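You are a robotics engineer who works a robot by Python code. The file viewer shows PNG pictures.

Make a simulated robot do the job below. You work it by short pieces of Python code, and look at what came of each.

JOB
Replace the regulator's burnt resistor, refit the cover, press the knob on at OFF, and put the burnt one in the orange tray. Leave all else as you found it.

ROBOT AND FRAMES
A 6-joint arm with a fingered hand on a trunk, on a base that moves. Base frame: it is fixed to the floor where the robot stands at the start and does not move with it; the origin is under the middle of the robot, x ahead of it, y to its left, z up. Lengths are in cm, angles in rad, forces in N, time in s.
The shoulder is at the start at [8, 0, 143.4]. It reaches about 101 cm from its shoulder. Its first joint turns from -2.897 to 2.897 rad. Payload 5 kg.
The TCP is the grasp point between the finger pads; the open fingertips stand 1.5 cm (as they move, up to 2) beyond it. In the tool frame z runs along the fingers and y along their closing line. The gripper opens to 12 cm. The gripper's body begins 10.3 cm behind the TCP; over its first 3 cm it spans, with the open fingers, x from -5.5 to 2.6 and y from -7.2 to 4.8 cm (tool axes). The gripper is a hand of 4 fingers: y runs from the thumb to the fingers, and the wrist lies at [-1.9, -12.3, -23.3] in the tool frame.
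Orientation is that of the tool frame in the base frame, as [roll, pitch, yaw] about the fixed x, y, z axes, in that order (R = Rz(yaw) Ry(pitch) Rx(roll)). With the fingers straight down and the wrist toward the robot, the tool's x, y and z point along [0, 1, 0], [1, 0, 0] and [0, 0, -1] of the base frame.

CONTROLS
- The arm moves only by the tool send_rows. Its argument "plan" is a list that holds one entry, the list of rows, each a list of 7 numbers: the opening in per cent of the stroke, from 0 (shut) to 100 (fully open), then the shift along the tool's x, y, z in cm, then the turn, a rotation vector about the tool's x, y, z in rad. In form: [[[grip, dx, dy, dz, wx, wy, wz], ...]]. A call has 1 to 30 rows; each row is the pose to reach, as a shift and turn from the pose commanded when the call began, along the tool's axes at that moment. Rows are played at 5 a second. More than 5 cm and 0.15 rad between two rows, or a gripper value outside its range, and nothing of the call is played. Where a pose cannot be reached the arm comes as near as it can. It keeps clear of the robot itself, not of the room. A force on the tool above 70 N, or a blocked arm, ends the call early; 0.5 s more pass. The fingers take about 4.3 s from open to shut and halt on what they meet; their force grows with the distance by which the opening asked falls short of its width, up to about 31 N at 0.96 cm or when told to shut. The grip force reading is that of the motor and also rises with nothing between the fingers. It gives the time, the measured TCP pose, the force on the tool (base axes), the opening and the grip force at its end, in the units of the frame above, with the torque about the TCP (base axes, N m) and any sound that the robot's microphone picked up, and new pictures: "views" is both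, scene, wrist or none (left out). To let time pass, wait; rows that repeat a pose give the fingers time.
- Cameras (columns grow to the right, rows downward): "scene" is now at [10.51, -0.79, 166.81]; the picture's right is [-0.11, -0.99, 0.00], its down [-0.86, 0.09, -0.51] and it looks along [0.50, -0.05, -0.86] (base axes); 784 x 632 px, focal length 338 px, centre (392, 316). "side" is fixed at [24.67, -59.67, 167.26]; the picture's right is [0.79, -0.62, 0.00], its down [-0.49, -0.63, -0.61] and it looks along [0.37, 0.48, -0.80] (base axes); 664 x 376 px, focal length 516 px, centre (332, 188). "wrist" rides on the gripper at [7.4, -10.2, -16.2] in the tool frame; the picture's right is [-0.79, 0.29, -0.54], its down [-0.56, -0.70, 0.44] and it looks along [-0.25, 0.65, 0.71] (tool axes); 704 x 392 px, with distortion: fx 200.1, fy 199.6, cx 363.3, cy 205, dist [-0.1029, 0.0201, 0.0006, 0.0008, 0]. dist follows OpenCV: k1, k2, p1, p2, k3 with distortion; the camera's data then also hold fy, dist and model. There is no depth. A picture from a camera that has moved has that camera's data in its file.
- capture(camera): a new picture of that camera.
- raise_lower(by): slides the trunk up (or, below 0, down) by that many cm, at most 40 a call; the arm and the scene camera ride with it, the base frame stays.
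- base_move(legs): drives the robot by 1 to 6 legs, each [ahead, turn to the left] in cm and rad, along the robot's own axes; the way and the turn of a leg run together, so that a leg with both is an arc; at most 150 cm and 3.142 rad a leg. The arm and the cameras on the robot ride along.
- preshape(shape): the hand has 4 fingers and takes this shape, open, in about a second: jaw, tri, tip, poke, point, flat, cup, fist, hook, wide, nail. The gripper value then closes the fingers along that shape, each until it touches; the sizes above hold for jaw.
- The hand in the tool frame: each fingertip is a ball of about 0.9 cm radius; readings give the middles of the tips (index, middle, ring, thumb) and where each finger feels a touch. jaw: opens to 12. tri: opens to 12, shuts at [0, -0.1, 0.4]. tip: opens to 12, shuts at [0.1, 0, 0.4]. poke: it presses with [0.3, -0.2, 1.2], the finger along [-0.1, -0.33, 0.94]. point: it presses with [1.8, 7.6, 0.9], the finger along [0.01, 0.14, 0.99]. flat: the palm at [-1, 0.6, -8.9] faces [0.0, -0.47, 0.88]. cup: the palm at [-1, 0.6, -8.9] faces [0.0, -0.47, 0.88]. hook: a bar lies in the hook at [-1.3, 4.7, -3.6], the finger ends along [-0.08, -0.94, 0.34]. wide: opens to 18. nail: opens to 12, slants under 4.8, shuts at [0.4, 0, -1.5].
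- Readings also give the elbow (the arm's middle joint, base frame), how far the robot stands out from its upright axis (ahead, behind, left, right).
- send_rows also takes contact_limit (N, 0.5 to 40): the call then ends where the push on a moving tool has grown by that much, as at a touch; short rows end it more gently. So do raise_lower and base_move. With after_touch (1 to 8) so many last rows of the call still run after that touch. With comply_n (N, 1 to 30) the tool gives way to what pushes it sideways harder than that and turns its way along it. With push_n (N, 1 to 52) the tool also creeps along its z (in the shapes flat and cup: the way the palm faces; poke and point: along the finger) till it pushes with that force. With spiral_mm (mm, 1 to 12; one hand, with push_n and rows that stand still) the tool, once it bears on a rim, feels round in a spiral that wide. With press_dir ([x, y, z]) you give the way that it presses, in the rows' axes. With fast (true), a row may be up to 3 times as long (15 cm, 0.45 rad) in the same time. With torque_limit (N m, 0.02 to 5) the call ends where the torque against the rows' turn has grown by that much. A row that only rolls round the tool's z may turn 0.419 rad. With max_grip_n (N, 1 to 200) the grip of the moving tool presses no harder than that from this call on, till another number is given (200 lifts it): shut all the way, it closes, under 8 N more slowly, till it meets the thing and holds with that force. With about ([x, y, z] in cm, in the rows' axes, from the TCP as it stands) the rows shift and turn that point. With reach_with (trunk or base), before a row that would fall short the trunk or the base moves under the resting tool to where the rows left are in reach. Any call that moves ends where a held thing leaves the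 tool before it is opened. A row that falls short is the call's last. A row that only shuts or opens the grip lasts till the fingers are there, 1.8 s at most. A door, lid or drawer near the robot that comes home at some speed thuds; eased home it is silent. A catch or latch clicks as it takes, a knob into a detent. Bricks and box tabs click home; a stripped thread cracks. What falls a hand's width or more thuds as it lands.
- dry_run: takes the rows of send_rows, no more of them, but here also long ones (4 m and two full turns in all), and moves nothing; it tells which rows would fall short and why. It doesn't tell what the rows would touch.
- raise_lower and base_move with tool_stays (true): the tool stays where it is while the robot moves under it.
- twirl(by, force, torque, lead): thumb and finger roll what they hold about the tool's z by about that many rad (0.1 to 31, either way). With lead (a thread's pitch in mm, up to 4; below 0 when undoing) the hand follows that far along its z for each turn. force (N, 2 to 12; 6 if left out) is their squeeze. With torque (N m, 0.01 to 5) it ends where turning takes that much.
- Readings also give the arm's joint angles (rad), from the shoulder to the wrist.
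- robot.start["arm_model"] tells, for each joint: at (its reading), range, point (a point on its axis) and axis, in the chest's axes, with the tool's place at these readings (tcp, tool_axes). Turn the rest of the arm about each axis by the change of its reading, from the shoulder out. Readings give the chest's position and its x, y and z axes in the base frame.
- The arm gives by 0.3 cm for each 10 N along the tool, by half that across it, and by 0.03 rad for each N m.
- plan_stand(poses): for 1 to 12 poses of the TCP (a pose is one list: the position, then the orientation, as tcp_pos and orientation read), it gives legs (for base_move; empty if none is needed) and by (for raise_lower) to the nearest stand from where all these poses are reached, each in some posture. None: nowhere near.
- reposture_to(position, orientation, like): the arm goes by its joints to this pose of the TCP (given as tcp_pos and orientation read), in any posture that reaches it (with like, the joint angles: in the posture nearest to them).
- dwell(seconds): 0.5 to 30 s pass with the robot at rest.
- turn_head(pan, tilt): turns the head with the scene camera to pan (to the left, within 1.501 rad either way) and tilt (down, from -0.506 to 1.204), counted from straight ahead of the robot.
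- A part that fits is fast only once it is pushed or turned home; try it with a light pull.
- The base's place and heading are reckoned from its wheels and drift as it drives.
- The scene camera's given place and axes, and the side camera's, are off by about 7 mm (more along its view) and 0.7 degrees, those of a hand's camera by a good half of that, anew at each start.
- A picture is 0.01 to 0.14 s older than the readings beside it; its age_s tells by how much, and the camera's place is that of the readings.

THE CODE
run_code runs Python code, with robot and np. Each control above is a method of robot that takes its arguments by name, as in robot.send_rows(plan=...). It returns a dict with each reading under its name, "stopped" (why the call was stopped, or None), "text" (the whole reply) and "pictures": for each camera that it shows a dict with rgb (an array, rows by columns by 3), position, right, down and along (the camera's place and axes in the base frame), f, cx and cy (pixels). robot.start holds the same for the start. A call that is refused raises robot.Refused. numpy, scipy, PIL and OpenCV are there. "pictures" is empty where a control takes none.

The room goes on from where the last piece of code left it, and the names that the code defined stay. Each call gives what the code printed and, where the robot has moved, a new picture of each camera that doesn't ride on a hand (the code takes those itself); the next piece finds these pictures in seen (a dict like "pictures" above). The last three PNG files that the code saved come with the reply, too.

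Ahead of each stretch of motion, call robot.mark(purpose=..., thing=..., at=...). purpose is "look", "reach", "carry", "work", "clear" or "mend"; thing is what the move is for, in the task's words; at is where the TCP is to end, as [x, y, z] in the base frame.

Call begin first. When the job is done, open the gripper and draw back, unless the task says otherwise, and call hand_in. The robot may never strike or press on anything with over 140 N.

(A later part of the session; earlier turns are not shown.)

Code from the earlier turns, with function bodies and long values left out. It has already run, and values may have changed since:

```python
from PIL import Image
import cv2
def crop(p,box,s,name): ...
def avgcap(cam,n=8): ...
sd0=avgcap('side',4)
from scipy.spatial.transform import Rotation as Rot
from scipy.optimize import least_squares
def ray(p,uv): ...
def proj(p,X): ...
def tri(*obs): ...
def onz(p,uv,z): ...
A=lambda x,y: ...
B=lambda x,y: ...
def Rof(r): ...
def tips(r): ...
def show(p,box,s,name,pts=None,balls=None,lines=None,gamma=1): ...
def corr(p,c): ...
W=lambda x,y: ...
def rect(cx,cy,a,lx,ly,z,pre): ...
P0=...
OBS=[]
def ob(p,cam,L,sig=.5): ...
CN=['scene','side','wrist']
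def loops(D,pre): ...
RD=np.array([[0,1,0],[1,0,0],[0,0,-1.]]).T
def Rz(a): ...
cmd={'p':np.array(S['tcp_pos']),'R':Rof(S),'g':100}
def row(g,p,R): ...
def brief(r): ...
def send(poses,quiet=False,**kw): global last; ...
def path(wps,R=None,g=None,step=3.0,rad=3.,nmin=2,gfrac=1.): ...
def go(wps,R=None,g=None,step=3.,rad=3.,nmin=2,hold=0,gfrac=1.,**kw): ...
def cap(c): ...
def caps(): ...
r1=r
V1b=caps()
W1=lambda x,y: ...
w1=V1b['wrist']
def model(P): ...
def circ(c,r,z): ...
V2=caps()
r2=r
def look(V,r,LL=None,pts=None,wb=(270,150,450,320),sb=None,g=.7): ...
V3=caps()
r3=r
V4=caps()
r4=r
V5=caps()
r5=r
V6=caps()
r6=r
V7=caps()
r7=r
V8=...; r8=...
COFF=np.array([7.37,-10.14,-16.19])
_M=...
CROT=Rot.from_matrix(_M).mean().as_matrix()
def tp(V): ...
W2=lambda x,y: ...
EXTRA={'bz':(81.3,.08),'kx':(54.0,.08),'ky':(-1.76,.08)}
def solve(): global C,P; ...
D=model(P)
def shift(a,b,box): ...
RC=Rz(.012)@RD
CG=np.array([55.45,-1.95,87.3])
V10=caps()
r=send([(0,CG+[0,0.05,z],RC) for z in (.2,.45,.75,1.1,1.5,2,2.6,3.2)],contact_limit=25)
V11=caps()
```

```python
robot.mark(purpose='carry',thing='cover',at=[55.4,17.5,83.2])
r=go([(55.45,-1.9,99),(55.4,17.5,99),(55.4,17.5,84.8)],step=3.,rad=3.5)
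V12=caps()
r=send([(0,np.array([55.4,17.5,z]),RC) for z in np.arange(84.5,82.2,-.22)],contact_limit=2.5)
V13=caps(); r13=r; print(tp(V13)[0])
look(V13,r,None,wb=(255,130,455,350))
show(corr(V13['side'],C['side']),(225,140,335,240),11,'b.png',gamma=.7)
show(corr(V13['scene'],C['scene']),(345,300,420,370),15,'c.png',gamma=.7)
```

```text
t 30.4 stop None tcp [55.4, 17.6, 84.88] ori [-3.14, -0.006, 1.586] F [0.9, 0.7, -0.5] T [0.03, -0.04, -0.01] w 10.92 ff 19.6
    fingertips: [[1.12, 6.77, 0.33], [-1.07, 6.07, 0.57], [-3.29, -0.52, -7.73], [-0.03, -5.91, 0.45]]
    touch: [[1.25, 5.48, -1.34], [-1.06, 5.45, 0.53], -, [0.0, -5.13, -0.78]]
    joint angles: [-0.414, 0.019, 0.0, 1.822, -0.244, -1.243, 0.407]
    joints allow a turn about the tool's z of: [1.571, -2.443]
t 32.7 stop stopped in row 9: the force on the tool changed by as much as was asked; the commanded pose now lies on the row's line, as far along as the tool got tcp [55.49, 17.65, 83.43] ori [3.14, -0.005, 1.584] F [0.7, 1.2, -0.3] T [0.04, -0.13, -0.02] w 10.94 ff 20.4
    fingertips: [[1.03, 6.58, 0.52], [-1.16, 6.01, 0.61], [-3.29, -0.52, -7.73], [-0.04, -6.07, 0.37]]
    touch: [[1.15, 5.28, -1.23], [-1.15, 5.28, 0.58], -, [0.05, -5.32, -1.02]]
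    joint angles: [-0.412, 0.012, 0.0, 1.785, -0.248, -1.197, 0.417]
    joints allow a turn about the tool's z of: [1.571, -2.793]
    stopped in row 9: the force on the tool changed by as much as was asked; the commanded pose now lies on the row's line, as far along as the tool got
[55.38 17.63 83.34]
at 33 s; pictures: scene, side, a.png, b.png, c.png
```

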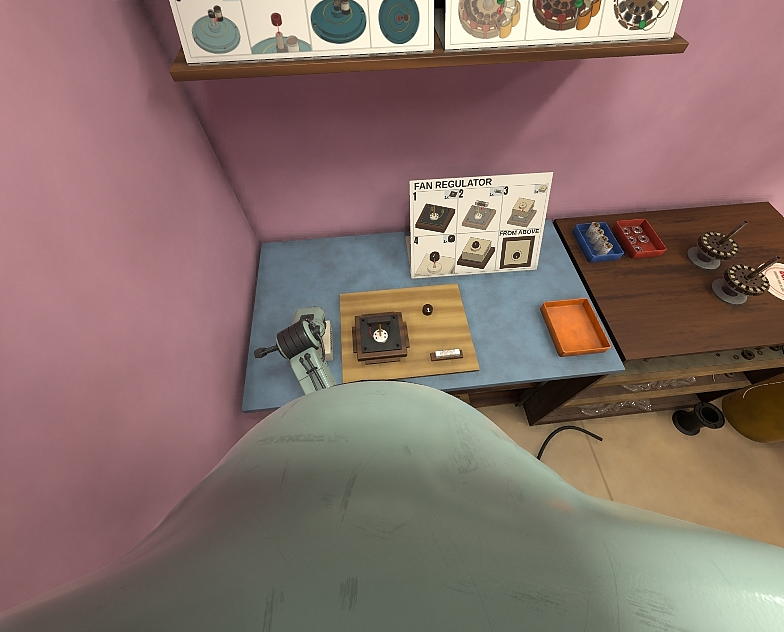

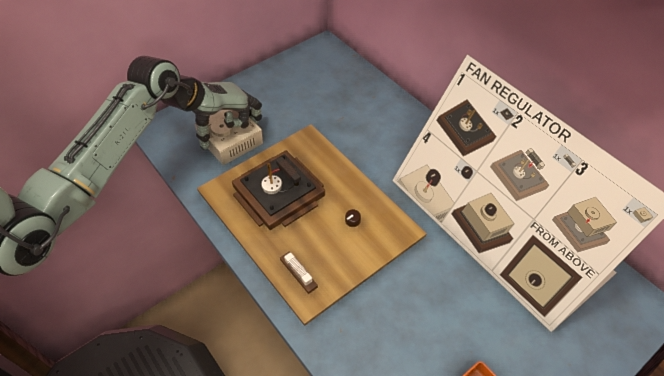

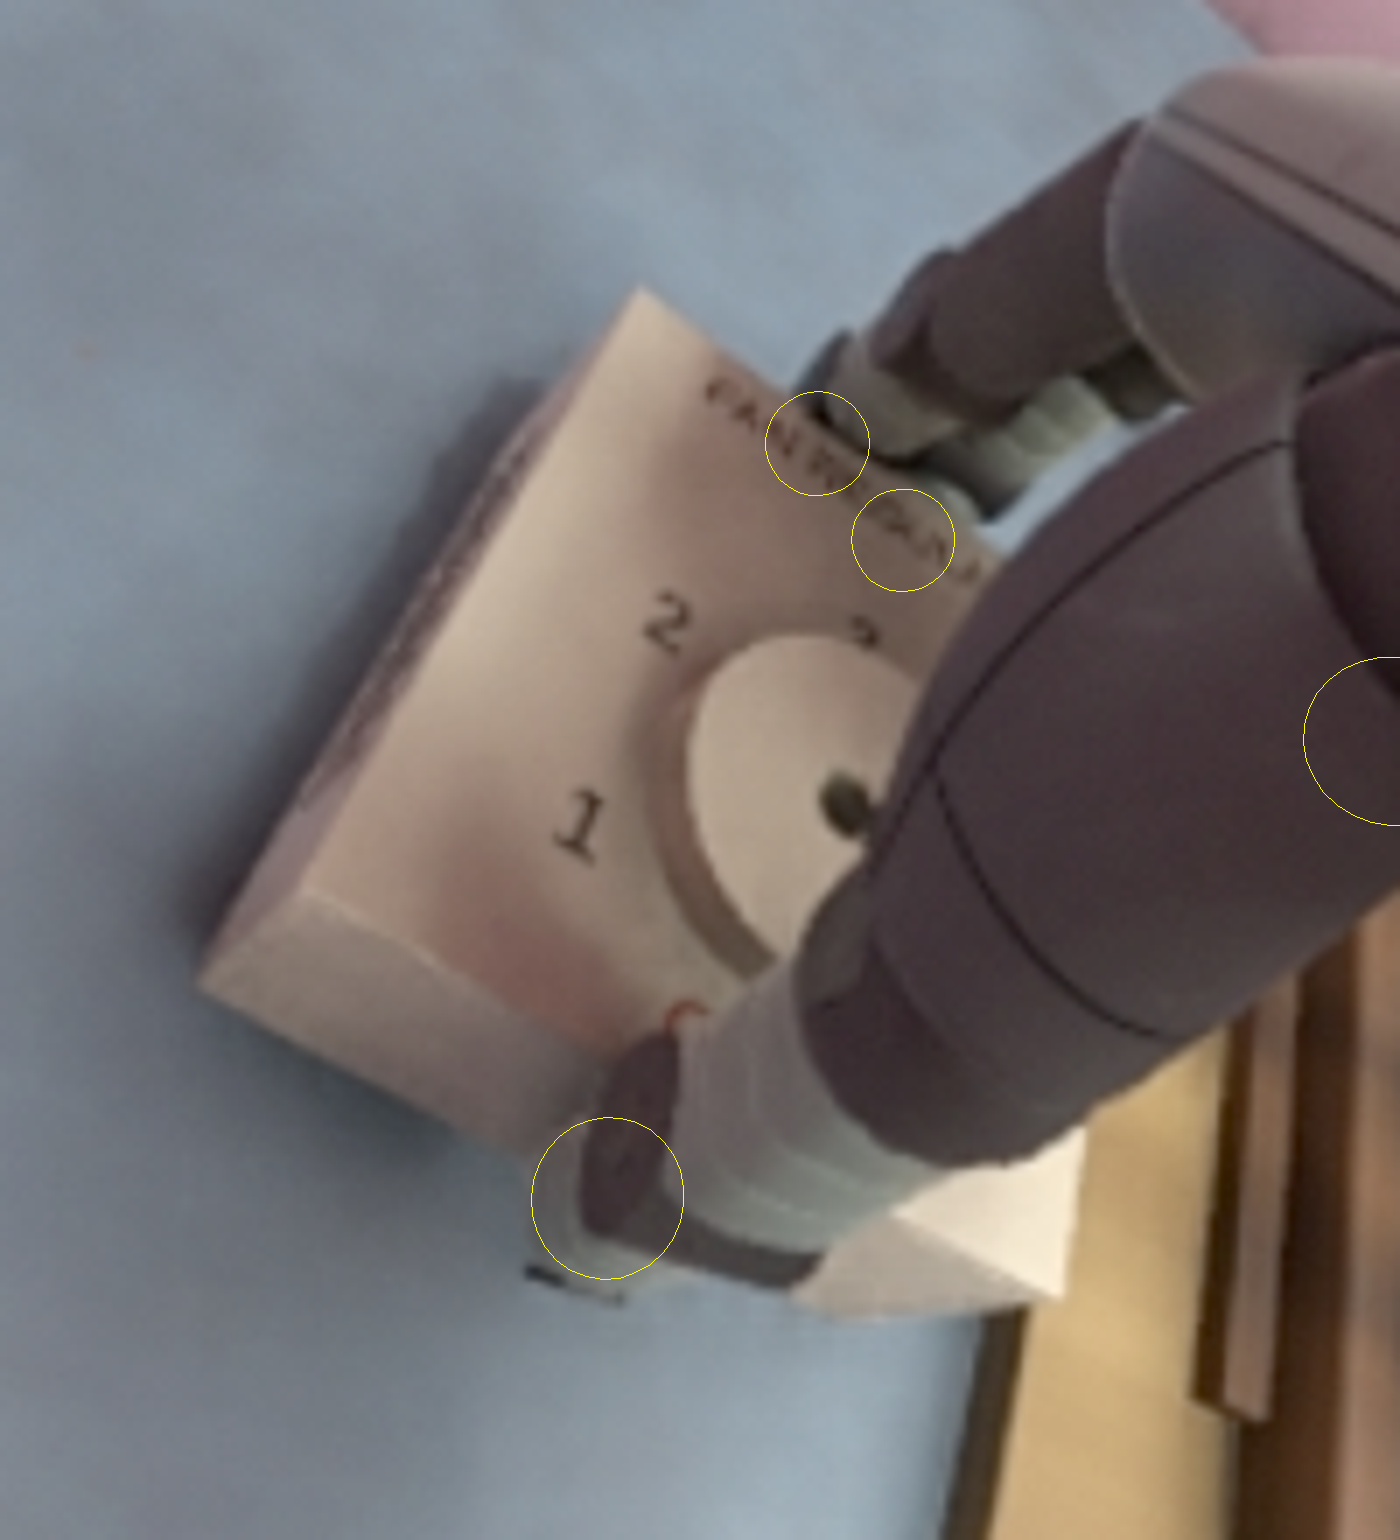

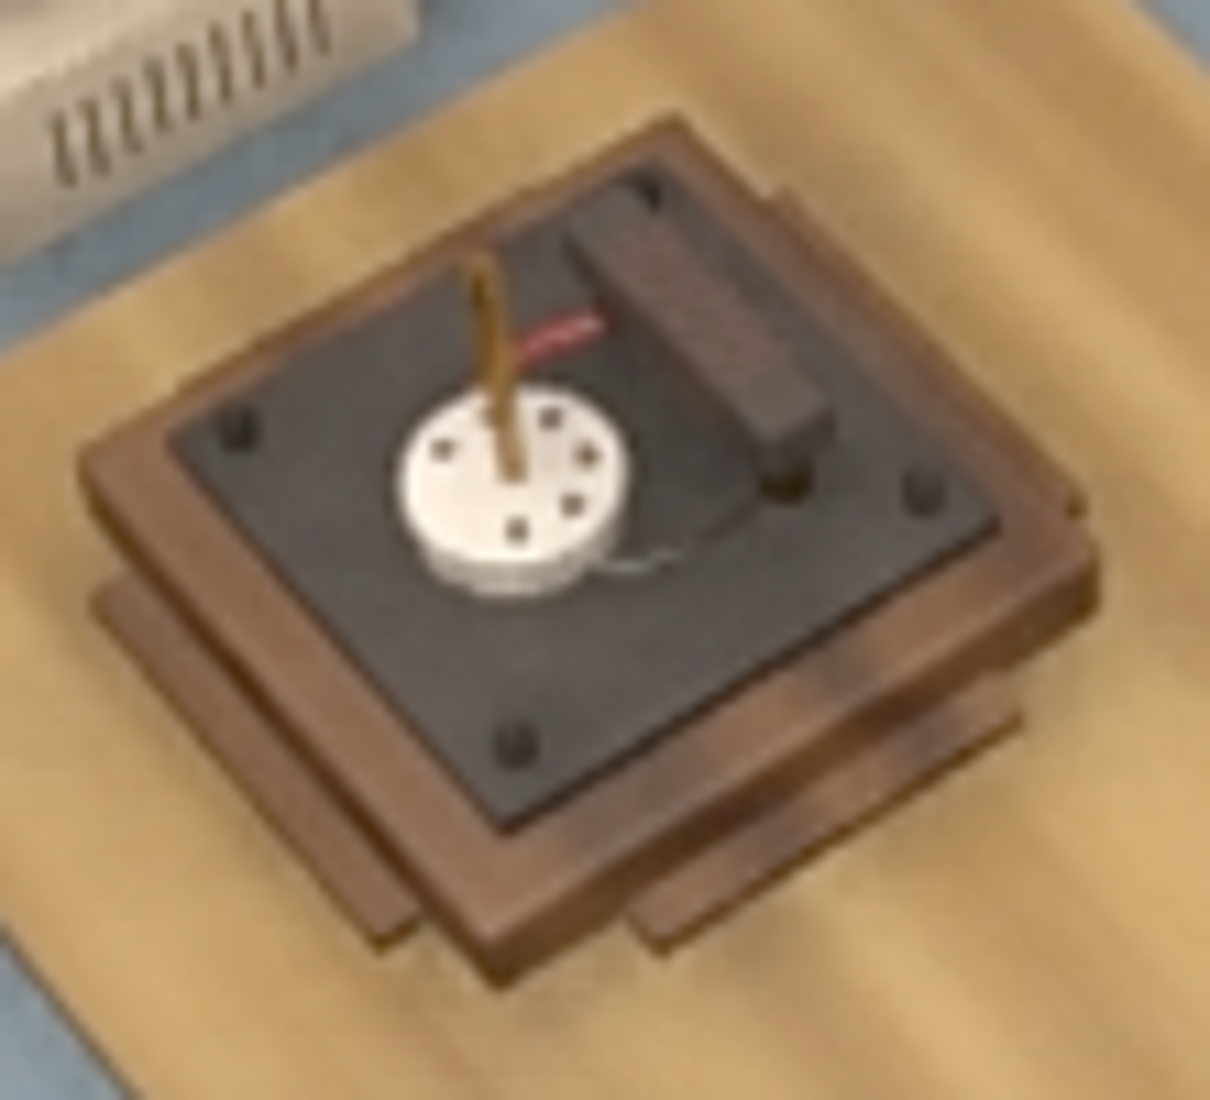

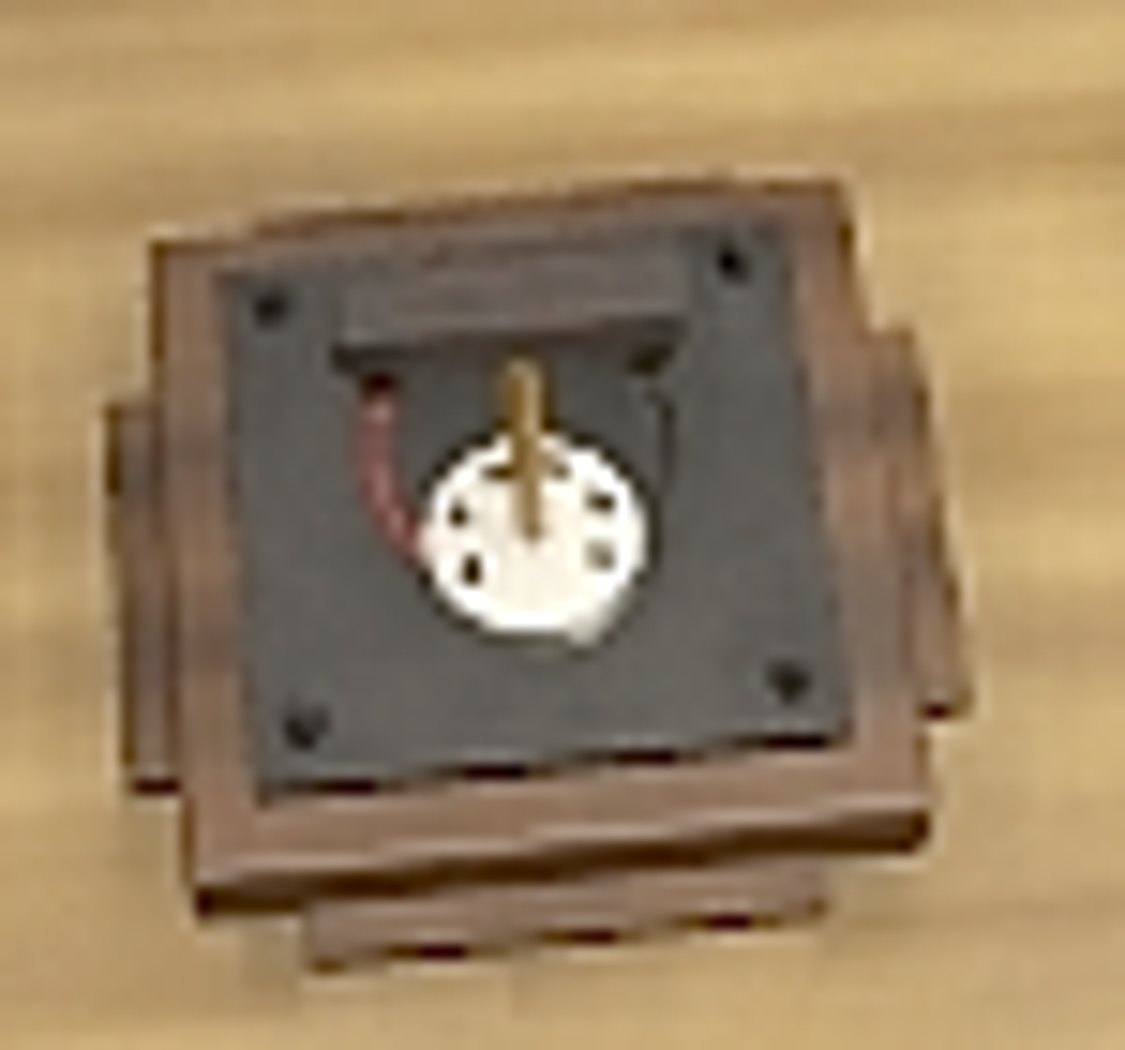

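```python
s13=corr(V13['side'],C['side']); c13=corr(V13['scene'],C['scene'])
A2=lambda x,y:(345+x/15,300+y/15); B2=lambda x,y:(225+x/11,140+y/11)
for n,a,b in [('NL',(337,347),(565,228)),('FL',(335,275),(625,195)),('FR',(685,245),(832,405)),('NR',(688,315),(768,442)),('shaft top',(522,368),(480,260)),('shaft base',(533,535),(513,472)),('plateNR',(850,730),(503,820)),('plateNL',(258,785),(167,437)),('pegNR',(790,680),(516,743)),('pegNL',(305,725),(238,426)),('postR',(650,362),(787,487))]:
    print(n,*tri((c13,A2(*a)),(s13,B2(*b))))
show(c13,(420,335,475,375),20,'a.png')
show(s13,(270,243,330,303),16,'b.png')
show(w1,(360,330,435,385),14,'c.png')
```

```text
NL [57.58  1.52 86.58] [0.02, 0.02]
FL [58.95  1.45 86.74] [0.12, 0.12]
FR [58.92 -5.15 86.97] [0.04, 0.04]
NR [57.53 -5.06 86.82] [0.0, 0.0]
shaft top [54.03 -1.83 91.45] [0.03, 0.03]
shaft base [54.01 -1.82 85.33] [0.05, 0.05]
plateNR [50.   -7.34 84.15] [0.03, 0.03]
plateNL [49.85  3.57 84.24] [0.02, 0.02]
pegNR [50.98 -6.32 84.48] [0.04, 0.04]
pegNL [50.83  2.64 84.67] [0.04, 0.04]
postR [58.21 -4.36 84.11] [0.09, 0.09]
at 33 s; pictures: a.png, b.png, c.png
```

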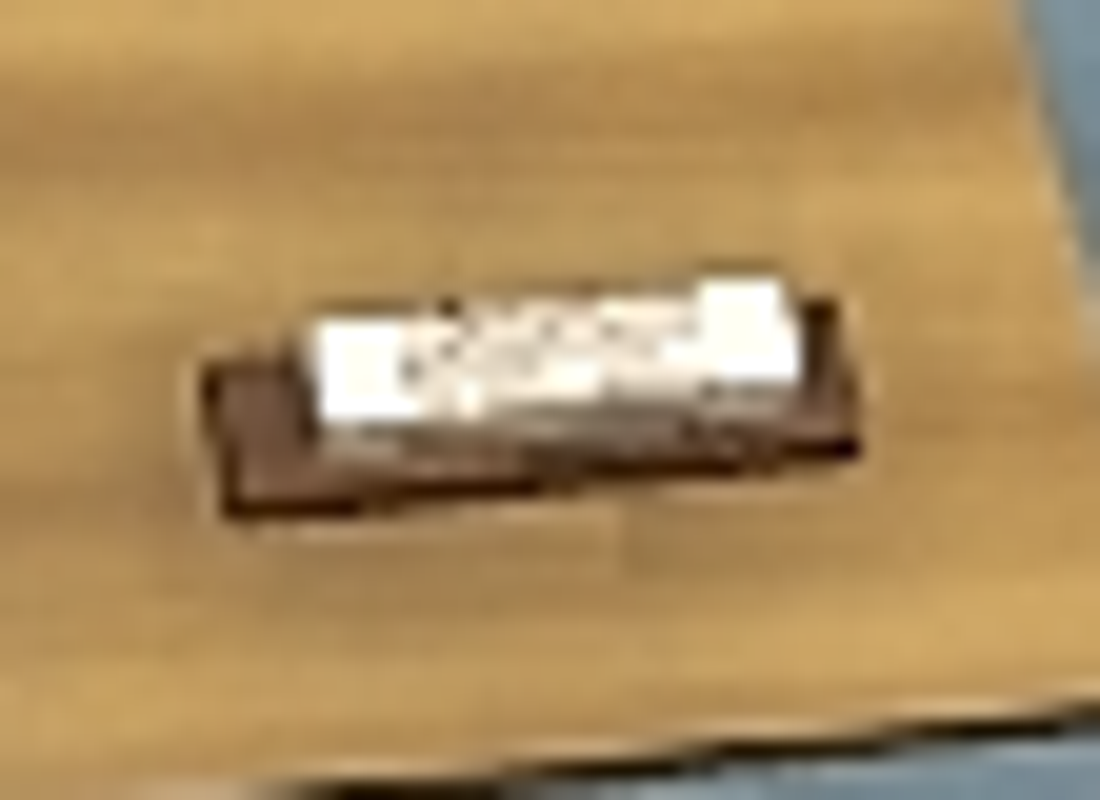

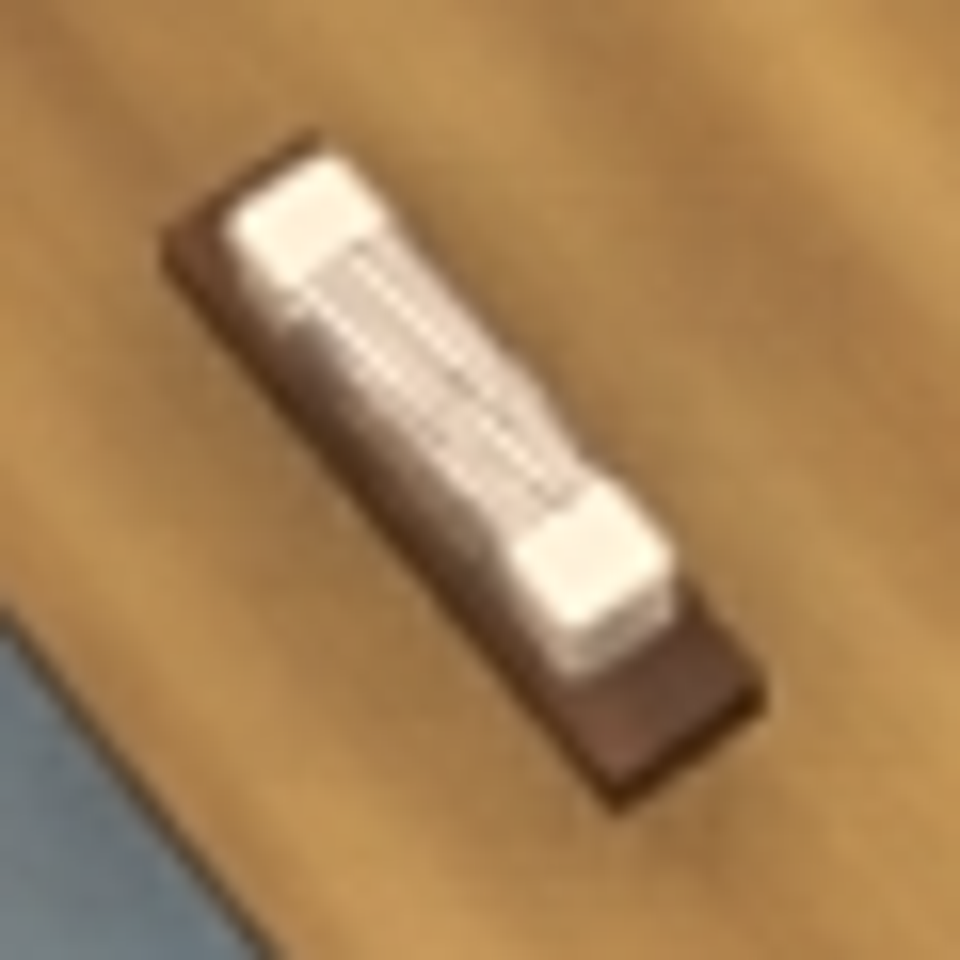

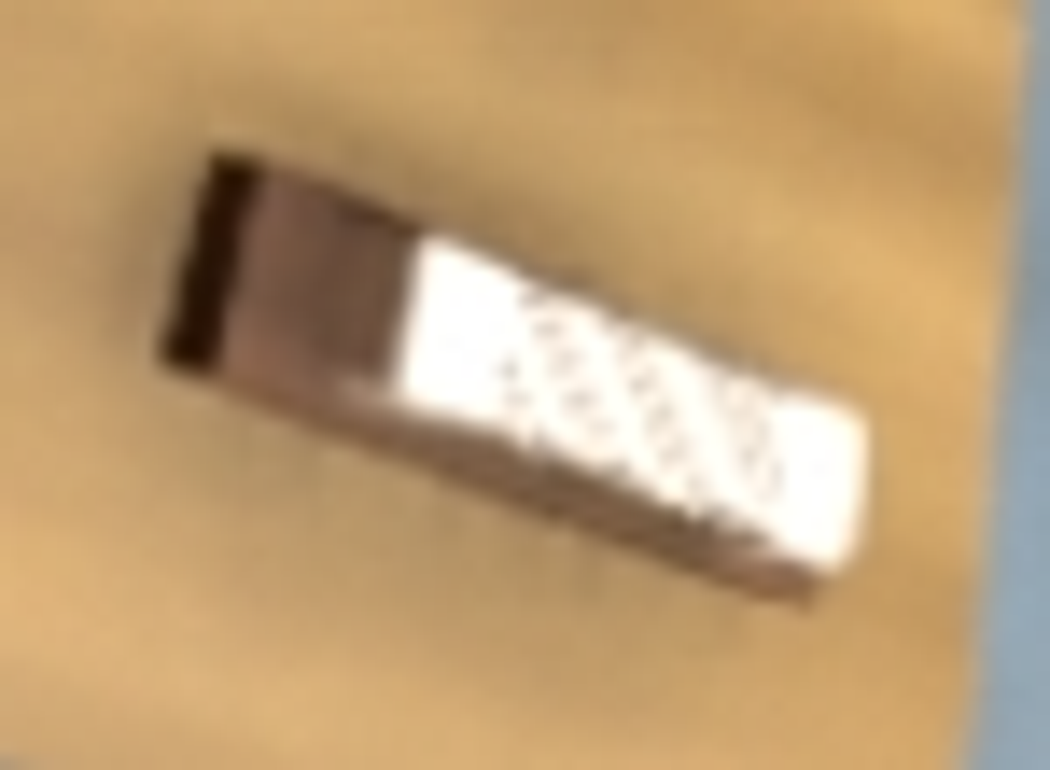

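```python
A3=lambda x,y:(420+x/20,335+y/20); B3=lambda x,y:(270+x/16,243+y/16); W3=lambda x,y:(360+x/14,330+y/14)
w1c=corr(w1,C['wrist'])
for n,a,b in [('NL',(322,422),(228,220)),('FL',(310,322),(332,150)),('FR',(783,277),(678,553)),('NR',(803,378),(565,628)),('NRb',(797,410),(572,680)),('hNR',(860,438),(615,785)),('hNL',(222,495),(158,238)),('hFL',(200,365),(312,125))]:
    print(n,*tri((c13,A3(*a)),(s13,B3(*b))))
def toolcam(V,c):
    p,R=tp(V); q=corr(V[c],C[c]); q['position']=R.T@(q['position']-p)
    for k in ('right','down','along'): q[k]=R.T@q[k]
    return q
ims=[]
for V,r in ((V4,r4),(V6,r6)):
    q=toolcam(V,'side'); u,v=proj(q,[0,-2,-3]).astype(int); print(u-35,v-35)
    ims.append(show(q,(u-35,v-35,u+35,v+35),10,None,pts=np.array(r['fingertips']),gamma=.7))
im=Image.new('RGB',(1400,700)); im.paste(ims[0],(0,0)); im.paste(ims[1],(700,0)); im.save('a.png')
show(toolcam(V6,'wrist'),(330,170,490,310),8,'b.png',pts=np.array(r6['fingertips']),gamma=.55)
```

```text
NL [ 46.9  -16.51  83.94] [0.04, 0.04]
FL [ 48.33 -16.56  84.09] [0.04, 0.04]
FR [ 48.39 -23.17  84.13] [0.01, 0.01]
NR [ 46.86 -23.14  84.13] [0.02, 0.02]
NRb [ 46.84 -23.24  83.06] [0.03, 0.03]
hNR [ 46.67 -24.24  82.27] [0.03, 0.03]
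hNL [ 46.64 -15.28  82.17] [0.1, 0.1]
hFL [ 48.76 -15.24  82.26] [0.06, 0.06]
221 112
311 178
at 33 s; pictures: a.png, b.png
```

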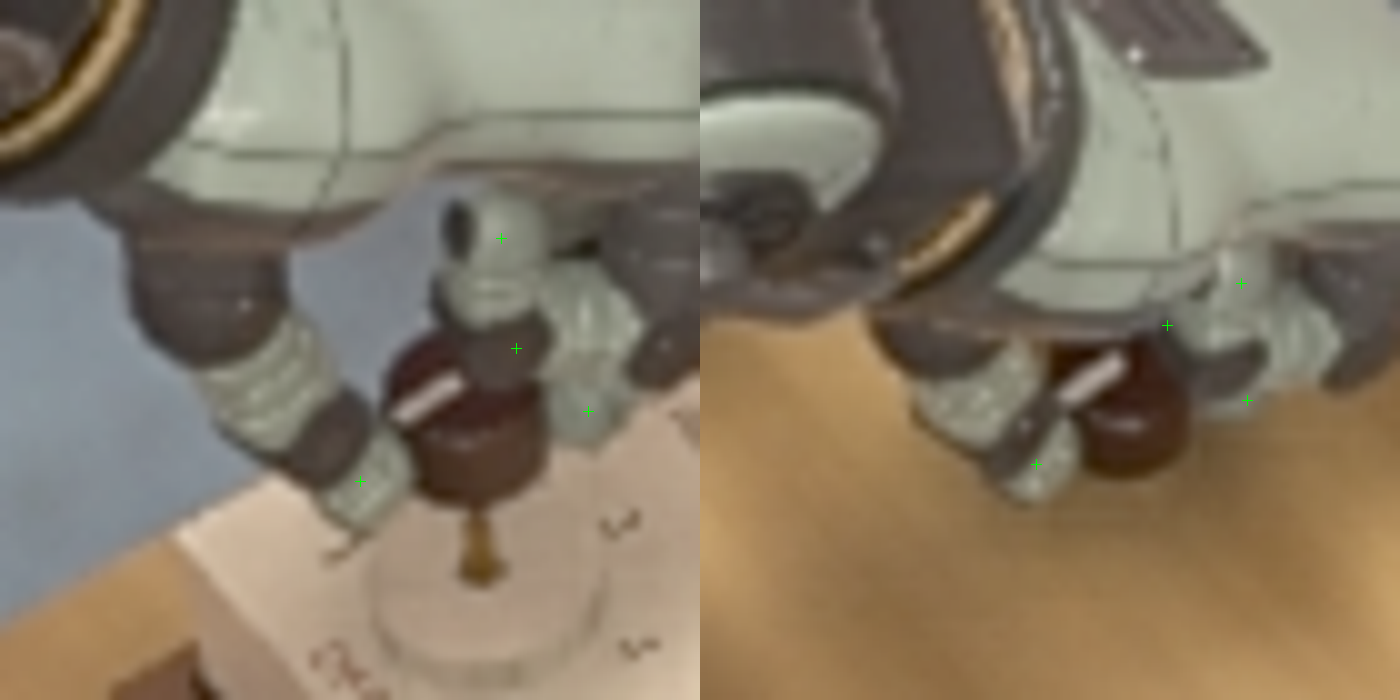

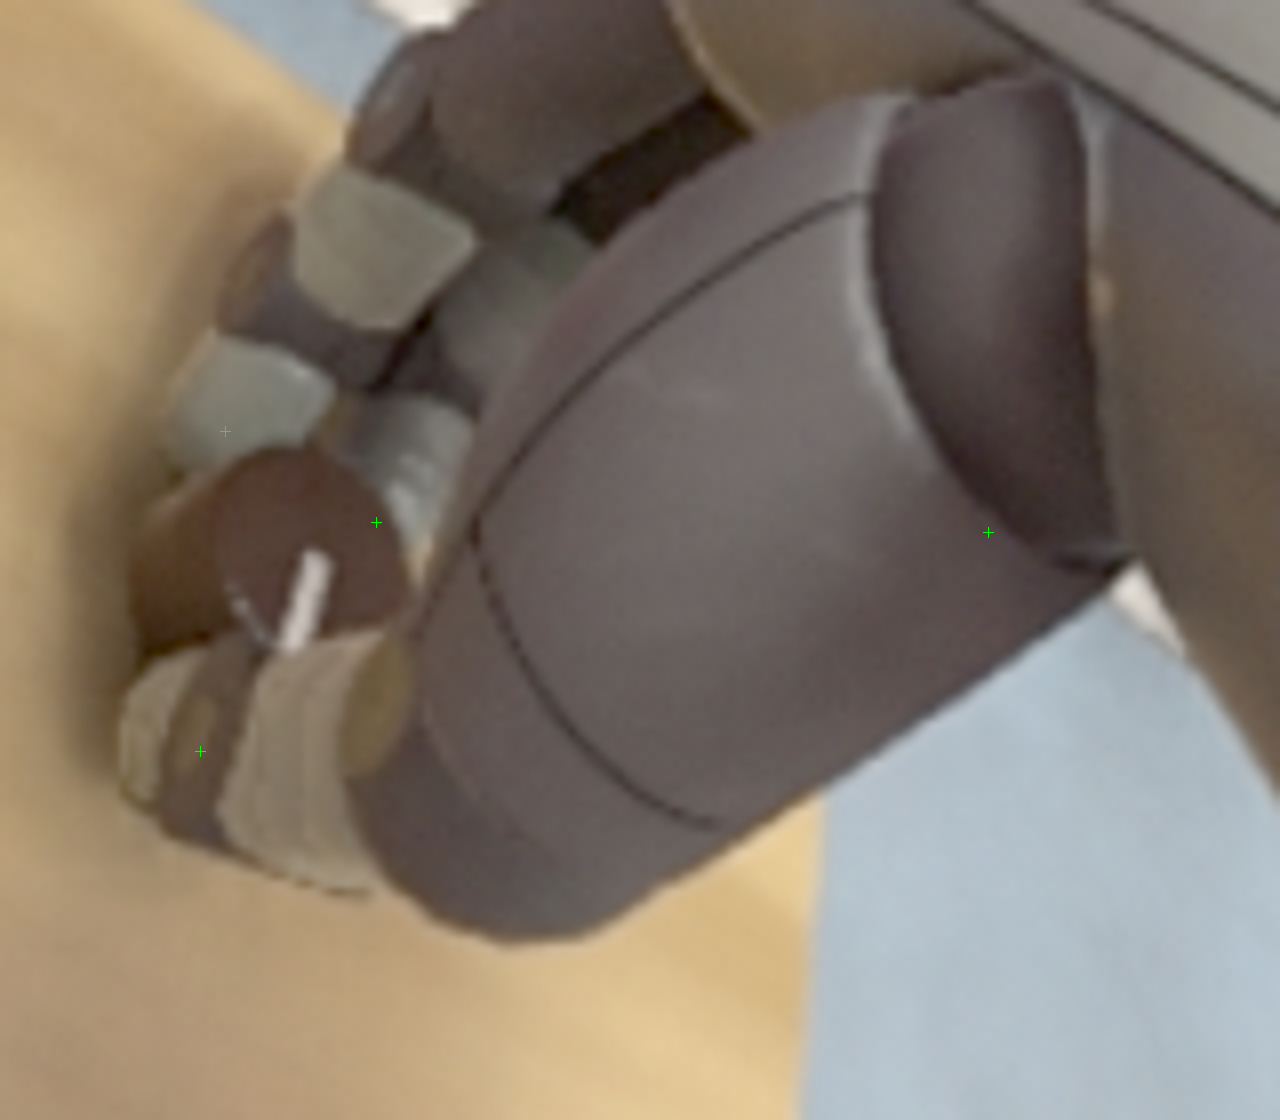

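```python
q4=toolcam(V4,'side'); q6=toolcam(V6,'side'); qw=toolcam(V6,'wrist')
for n,a,b,c in [('MCP',(212,305),(240,315),(500,765)),('mid',(268,382),(277,388),(340,762)),('IP',(328,440),(322,440),(255,750))]:
    print(n,*tri((q4,(221+a[0]/10,112+a[1]/10)),(q6,(311+b[0]/10,178+b[1]/10)),(qw,(330+c[0]/8,170+c[1]/8))))
print('scale px/cm side x10',516.5/((np.array([0,-3,-3])-q4['position'])@q4['along'])*10)
for g in (10,20,30):
    print(robot.dry_run(plan=[[row(g,(58.2,-1.8,96),RD),row(g,(58.2,-1.8,86.6),RD)]])['text'])
R90=Rz(np.pi/2+.012)@RD
for pp in [(58.2,-1.8,95),(58.2,-1.8,90),(58.2,-1.8,86.6),(47.6,-19.8,84),(47.6,-19.8,88),(55,-20,83)]:
    print(pp,robot.dry_run(plan=[[row(50,(55,10,94),RD),row(50,pp,R90)]])['text'].split('\n')[0])
```

```text
MCP [ 0.32 -4.45 -5.94] [0.21, 0.19, 0.1]
mid [ 0.21 -3.7  -3.27] [0.05, 0.08, 0.1]
IP [-0.   -2.83 -1.08] [0.07, 0.1, 0.04]
scale px/cm side x10 55.77901399664317
every row is in reach
fingertips at the last pose, as now bent (base frame): [[64.7, -0.7, 86.0], [64.1, -2.9, 85.9], [57.6, -5.1, 94.2], [52.0, -1.8, 86.1]]
every row is in reach
fingertips at the last pose, as now bent (base frame): [[64.7, -0.7, 86.0], [64.1, -2.9, 85.9], [57.6, -5.1, 94.2], [52.0, -1.8, 86.1]]
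every row is in reach
fingertips at the last pose, as now bent (base frame): [[64.7, -0.7, 86.0], [64.1, -2.9, 85.9], [57.6, -5.1, 94.2], [52.0, -1.8, 86.1]]
(58.2, -1.8, 95) would fall short: row 2 (row 2: joint 5 at its end (1 is at the shoulder); short by 0.7 cm and 0.087 rad; the last pose is in reach with the trunk moved by 5.0 cm; with reach_with the robot looks for a place from which the rows are in reach)
(58.2, -1.8, 90) every row is in reach
(58.2, -1.8, 86.6) every row is in reach
(47.6, -19.8, 84) would fall short: row 2 (row 2: joint 5 at its end (1 is at the shoulder); short by 2.9 cm and 0.14 rad; the last pose is in reach with the trunk moved by 5.0 cm; with reach_with the robot looks for a place from which the rows are in reach)
(47.6, -19.8, 88) would fall short: row 2 (row 2: joint 5 at its end (1 is at the shoulder); short by 6.1 cm and 0.297 rad; the last pose is in reach with the trunk moved by 10.0 cm; with reach_with the robot looks for a place from which the rows are in reach)
(55, -20, 83) every row is in reach
at 33 s; pictures: scene, side
```

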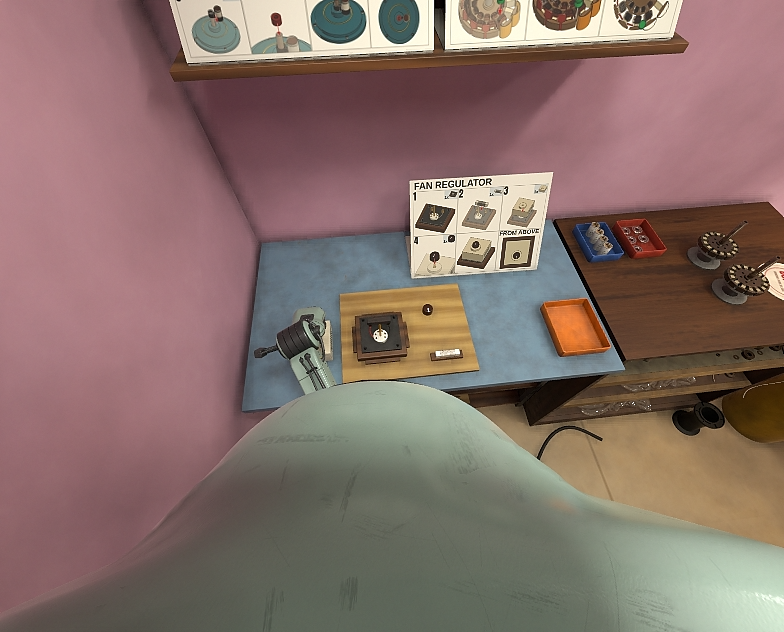

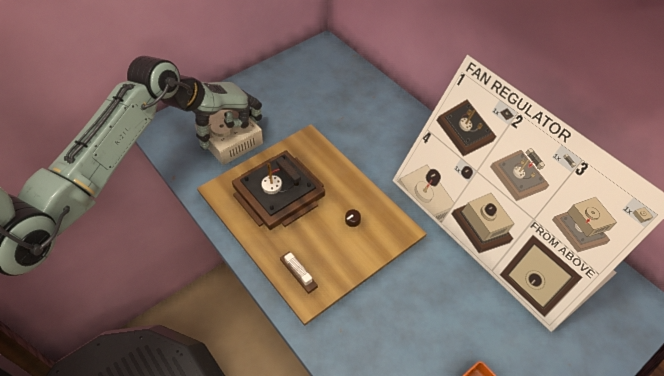

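```python
def Rx(a): return Rot.from_rotvec([a,0,0]).as_matrix()
CP=np.array([55.4,17.5,83.33]); cmd.update(p=CP.copy(),R=RC)
robot.mark(purpose='clear',thing='cover',at=[55.6,17.5,88])
r=send([(93,CP,RC),(100,CP+[.1,0,0],RC),(100,CP+[.2,0,.1],RC),(100,CP+[.25,0,.5],RC)])
V14=caps()
RR=Rz(.012)@Rx(np.radians(-8))@RD
RG=np.array([58.24,-.9,86.25])-RR@np.array([0,0,.41])
print(RG)
if r['finger_force']<2:
    robot.mark(purpose='reach',thing='burnt resistor',at=list(RG))
    ps=path([(55.65,17.5,95),(58.3,-.6,96),RG+[0,.1,2.6]],R=RR,step=2.6,rad=6)
    n0=next(i for i,q in enumerate(ps) if q[1][2]>88); n=len(ps); print(n0,n)
    ps=[(100 if i<n0 else max(23,100-77*(i-n0+1)/(n-n0-3)),q[1],q[2]) for i,q in enumerate(ps)]
    r=send(ps)
V15=caps(); r15=r; print(tp(V15)[0],cmd['p'])
def box(c,R,l):
    s=np.array([[1,1],[1,-1],[-1,-1],[-1,1],[1,1]]); f=lambda z:np.array([c+R@(np.array([a,b,z])*l/2) for a,b in s])
    t,b=f(1),f(-1); return [t,b]+[np.array([t[i],b[i]]) for i in range(4)]
RL=np.array([1.45,6.6,1.15]); RB=np.array([58.24,-1.8,86.22])
look(V15,r,box(RB,Rz(.012),RL),wb=(280,160,440,320),g=.55)
```

```text
t 35.0 stop None tcp [55.58, 17.68, 83.76] ori [3.141, -0.005, 1.584] F [0.3, 0.7, 1.2] T [0.04, 0.03, -0.01] w 11.6 ff 0.0
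    fingertips: [[1.1, 6.72, 0.49], [-1.16, 6.5, 0.57], [-3.29, -0.52, -7.73], [0.0, -6.54, 0.36]]
    touch: [[1.08, 5.34, -0.83], -, -, [0.09, -5.23, -0.8]]
    joint angles: [-0.41, 0.019, 0.0, 1.792, -0.244, -1.211, 0.41]
    joints allow a turn about the tool's z of: [1.571, -2.793]
[58.24 -0.84 86.66]
3 17
t 39.0 stop None tcp [58.24, -0.56, 89.22] ori [3.139, 0.138, 1.586] F [-0.4, 1.0, -0.7] T [0.0, -0.01, 0.0] w 2.65 ff 0.2
    fingertips: [[1.08, 2.06, 0.57], [-1.23, 2.25, 0.52], [-3.23, -0.8, -6.53], [0.02, -2.4, 0.45]]
    joint angles: [-0.014, 0.028, 0.0, 1.943, -0.113, -1.319, -0.056]
    joints allow a turn about the tool's z of: [1.571, -1.745]
[58.3  -0.73 89.21] [58.24 -0.74 89.26]
at 39 s; pictures: scene, side, a.png, b.png
```

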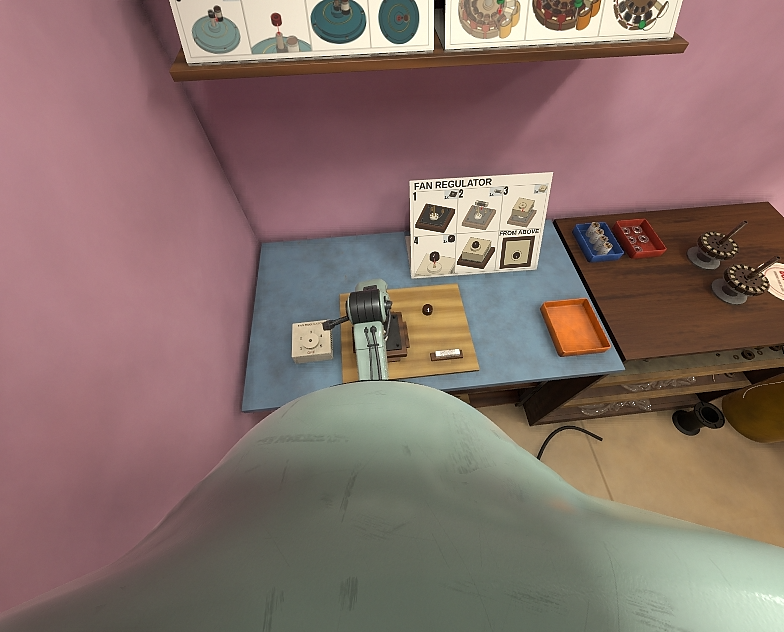

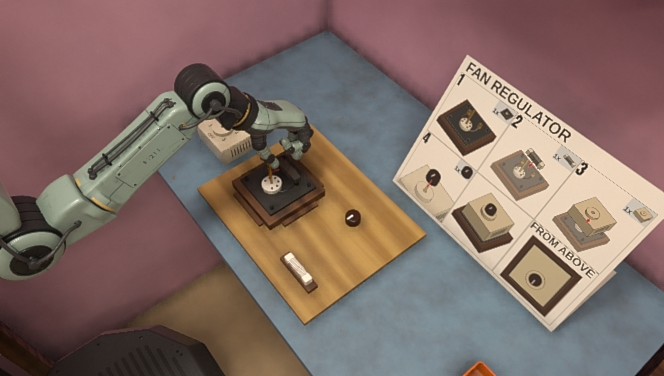

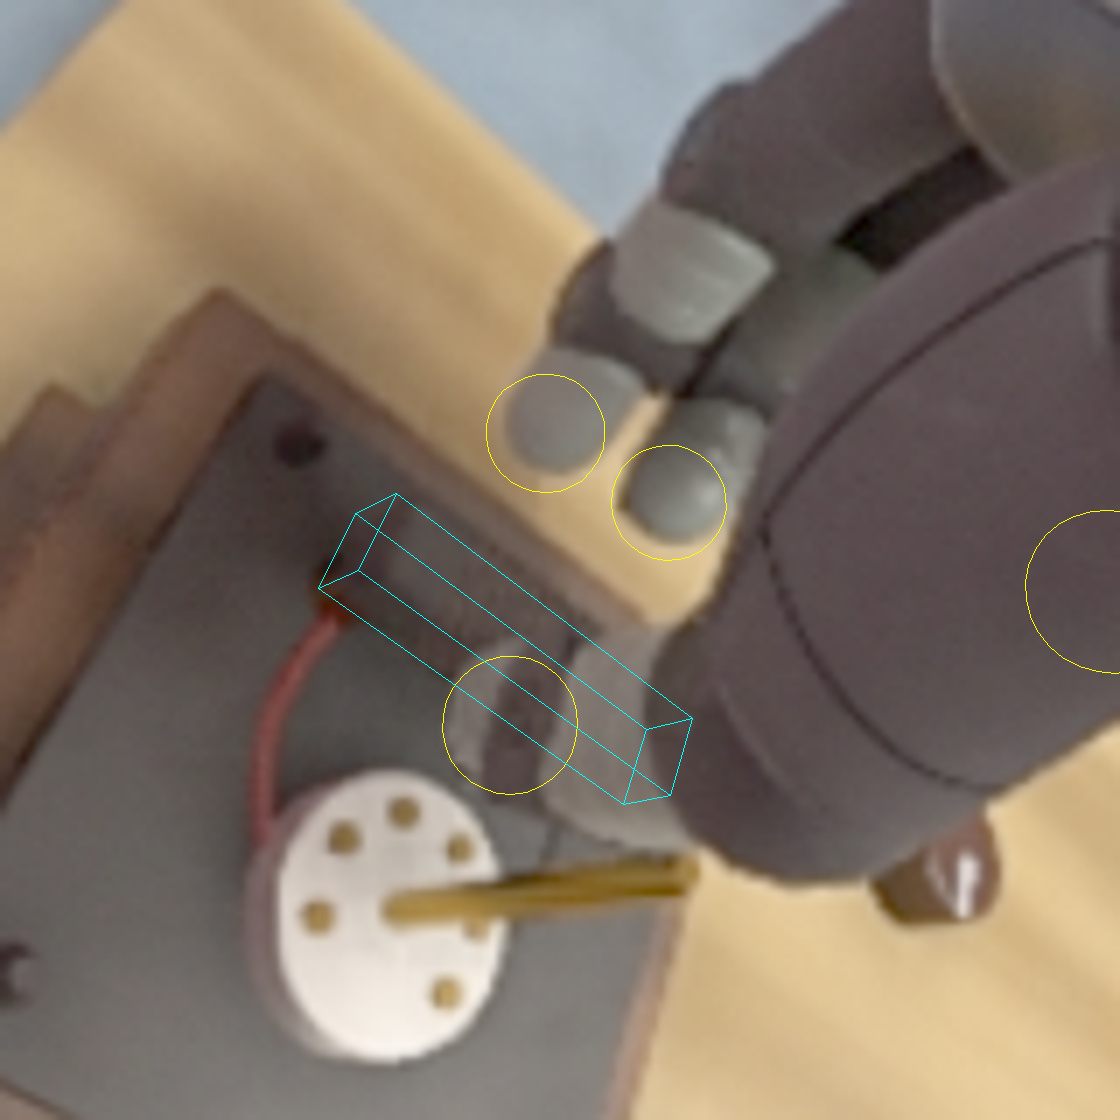

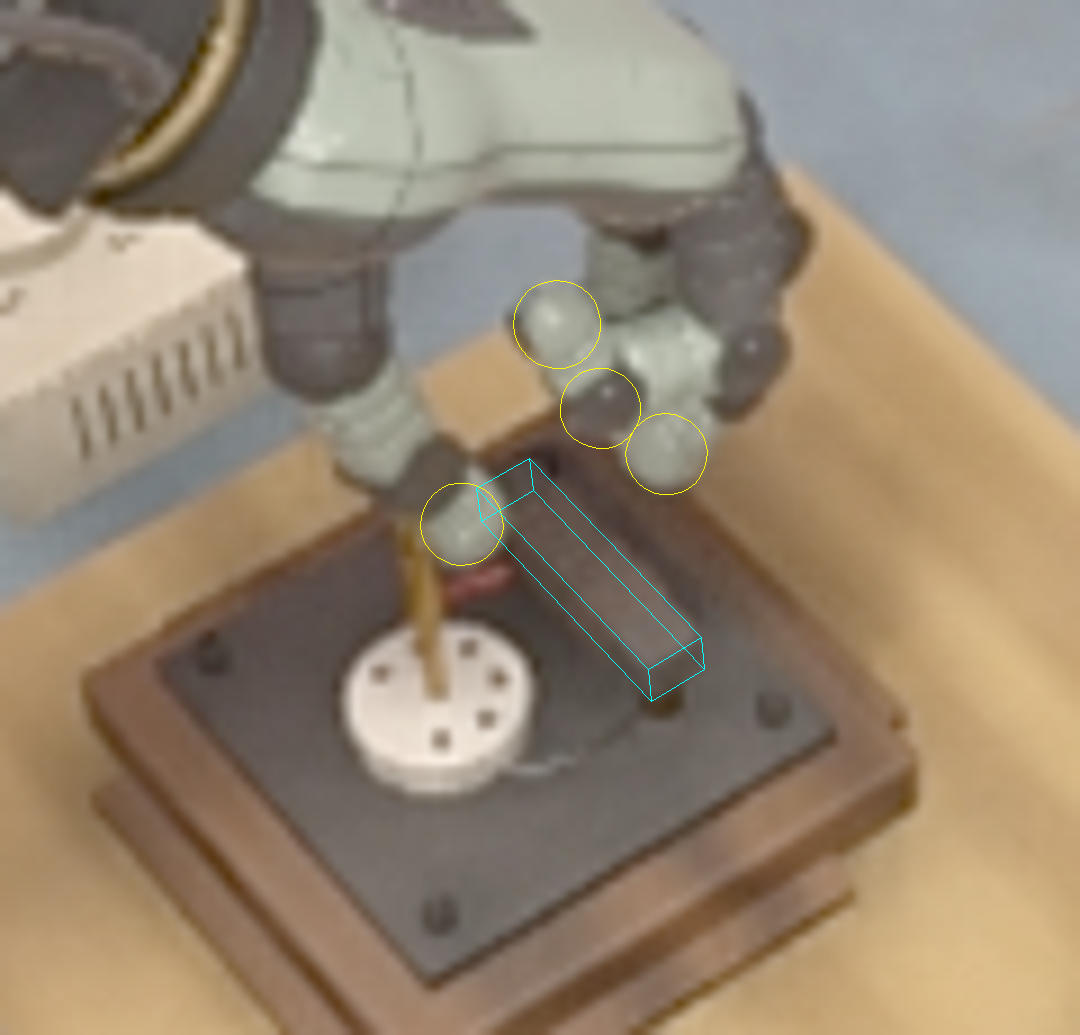

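```python
RG=np.array([58.27,-.9,86.72])
r=go([RG],step=1.,contact_limit=3)
V16=caps()
if not r['stopped']:
    r=send([(0,RG,RR),(0,RG,RR)],max_grip_n=22)
V17=caps(); r17=r; print(tp(V17)[0])
look(V17,r,box(RB,Rz(.012),RL),wb=(280,160,440,320),g=.55)
```

```text
t 40.4 stop None tcp [58.32, -0.67, 86.73] ori [3.139, 0.138, 1.586] F [0.4, -0.5, 1.8] T [0.04, 0.03, -0.02] w 2.67 ff 0.1
    fingertips: [[1.08, 2.06, 0.57], [-1.23, 2.25, 0.52], [-3.29, -0.94, -6.51], [0.02, -2.4, 0.45]]
    touch: [-, -, -, [0.16, -2.77, 1.48]]
    joint angles: [-0.01, 0.016, 0.0, 1.883, -0.112, -1.246, -0.052]
    joints allow a turn about the tool's z of: [1.745, -1.92]
t 42.3 stop None tcp [58.38, -0.7, 86.59] ori [3.137, 0.138, 1.584] F [1.0, -1.0, 0.6] T [-0.05, -0.03, -0.09] w 0.7 ff 22.1
    mean force: [0.54, -0.06, 0.66]
    fingertips: [[1.27, 1.28, 0.55], [-1.1, 1.33, 0.47], [-3.31, -0.73, -7.38], [0.01, -1.58, 0.39]]
    touch: [[1.18, 0.72, 0.62], [-1.13, 0.75, 0.36], -, [-0.01, -0.88, 0.45]]
    joint angles: [-0.01, 0.016, 0.0, 1.881, -0.113, -1.244, -0.049]
    joints allow a turn about the tool's z of: [1.745, -1.92]
[58.27 -0.73 86.67]
at 42 s; pictures: scene, side, a.png, b.png
```

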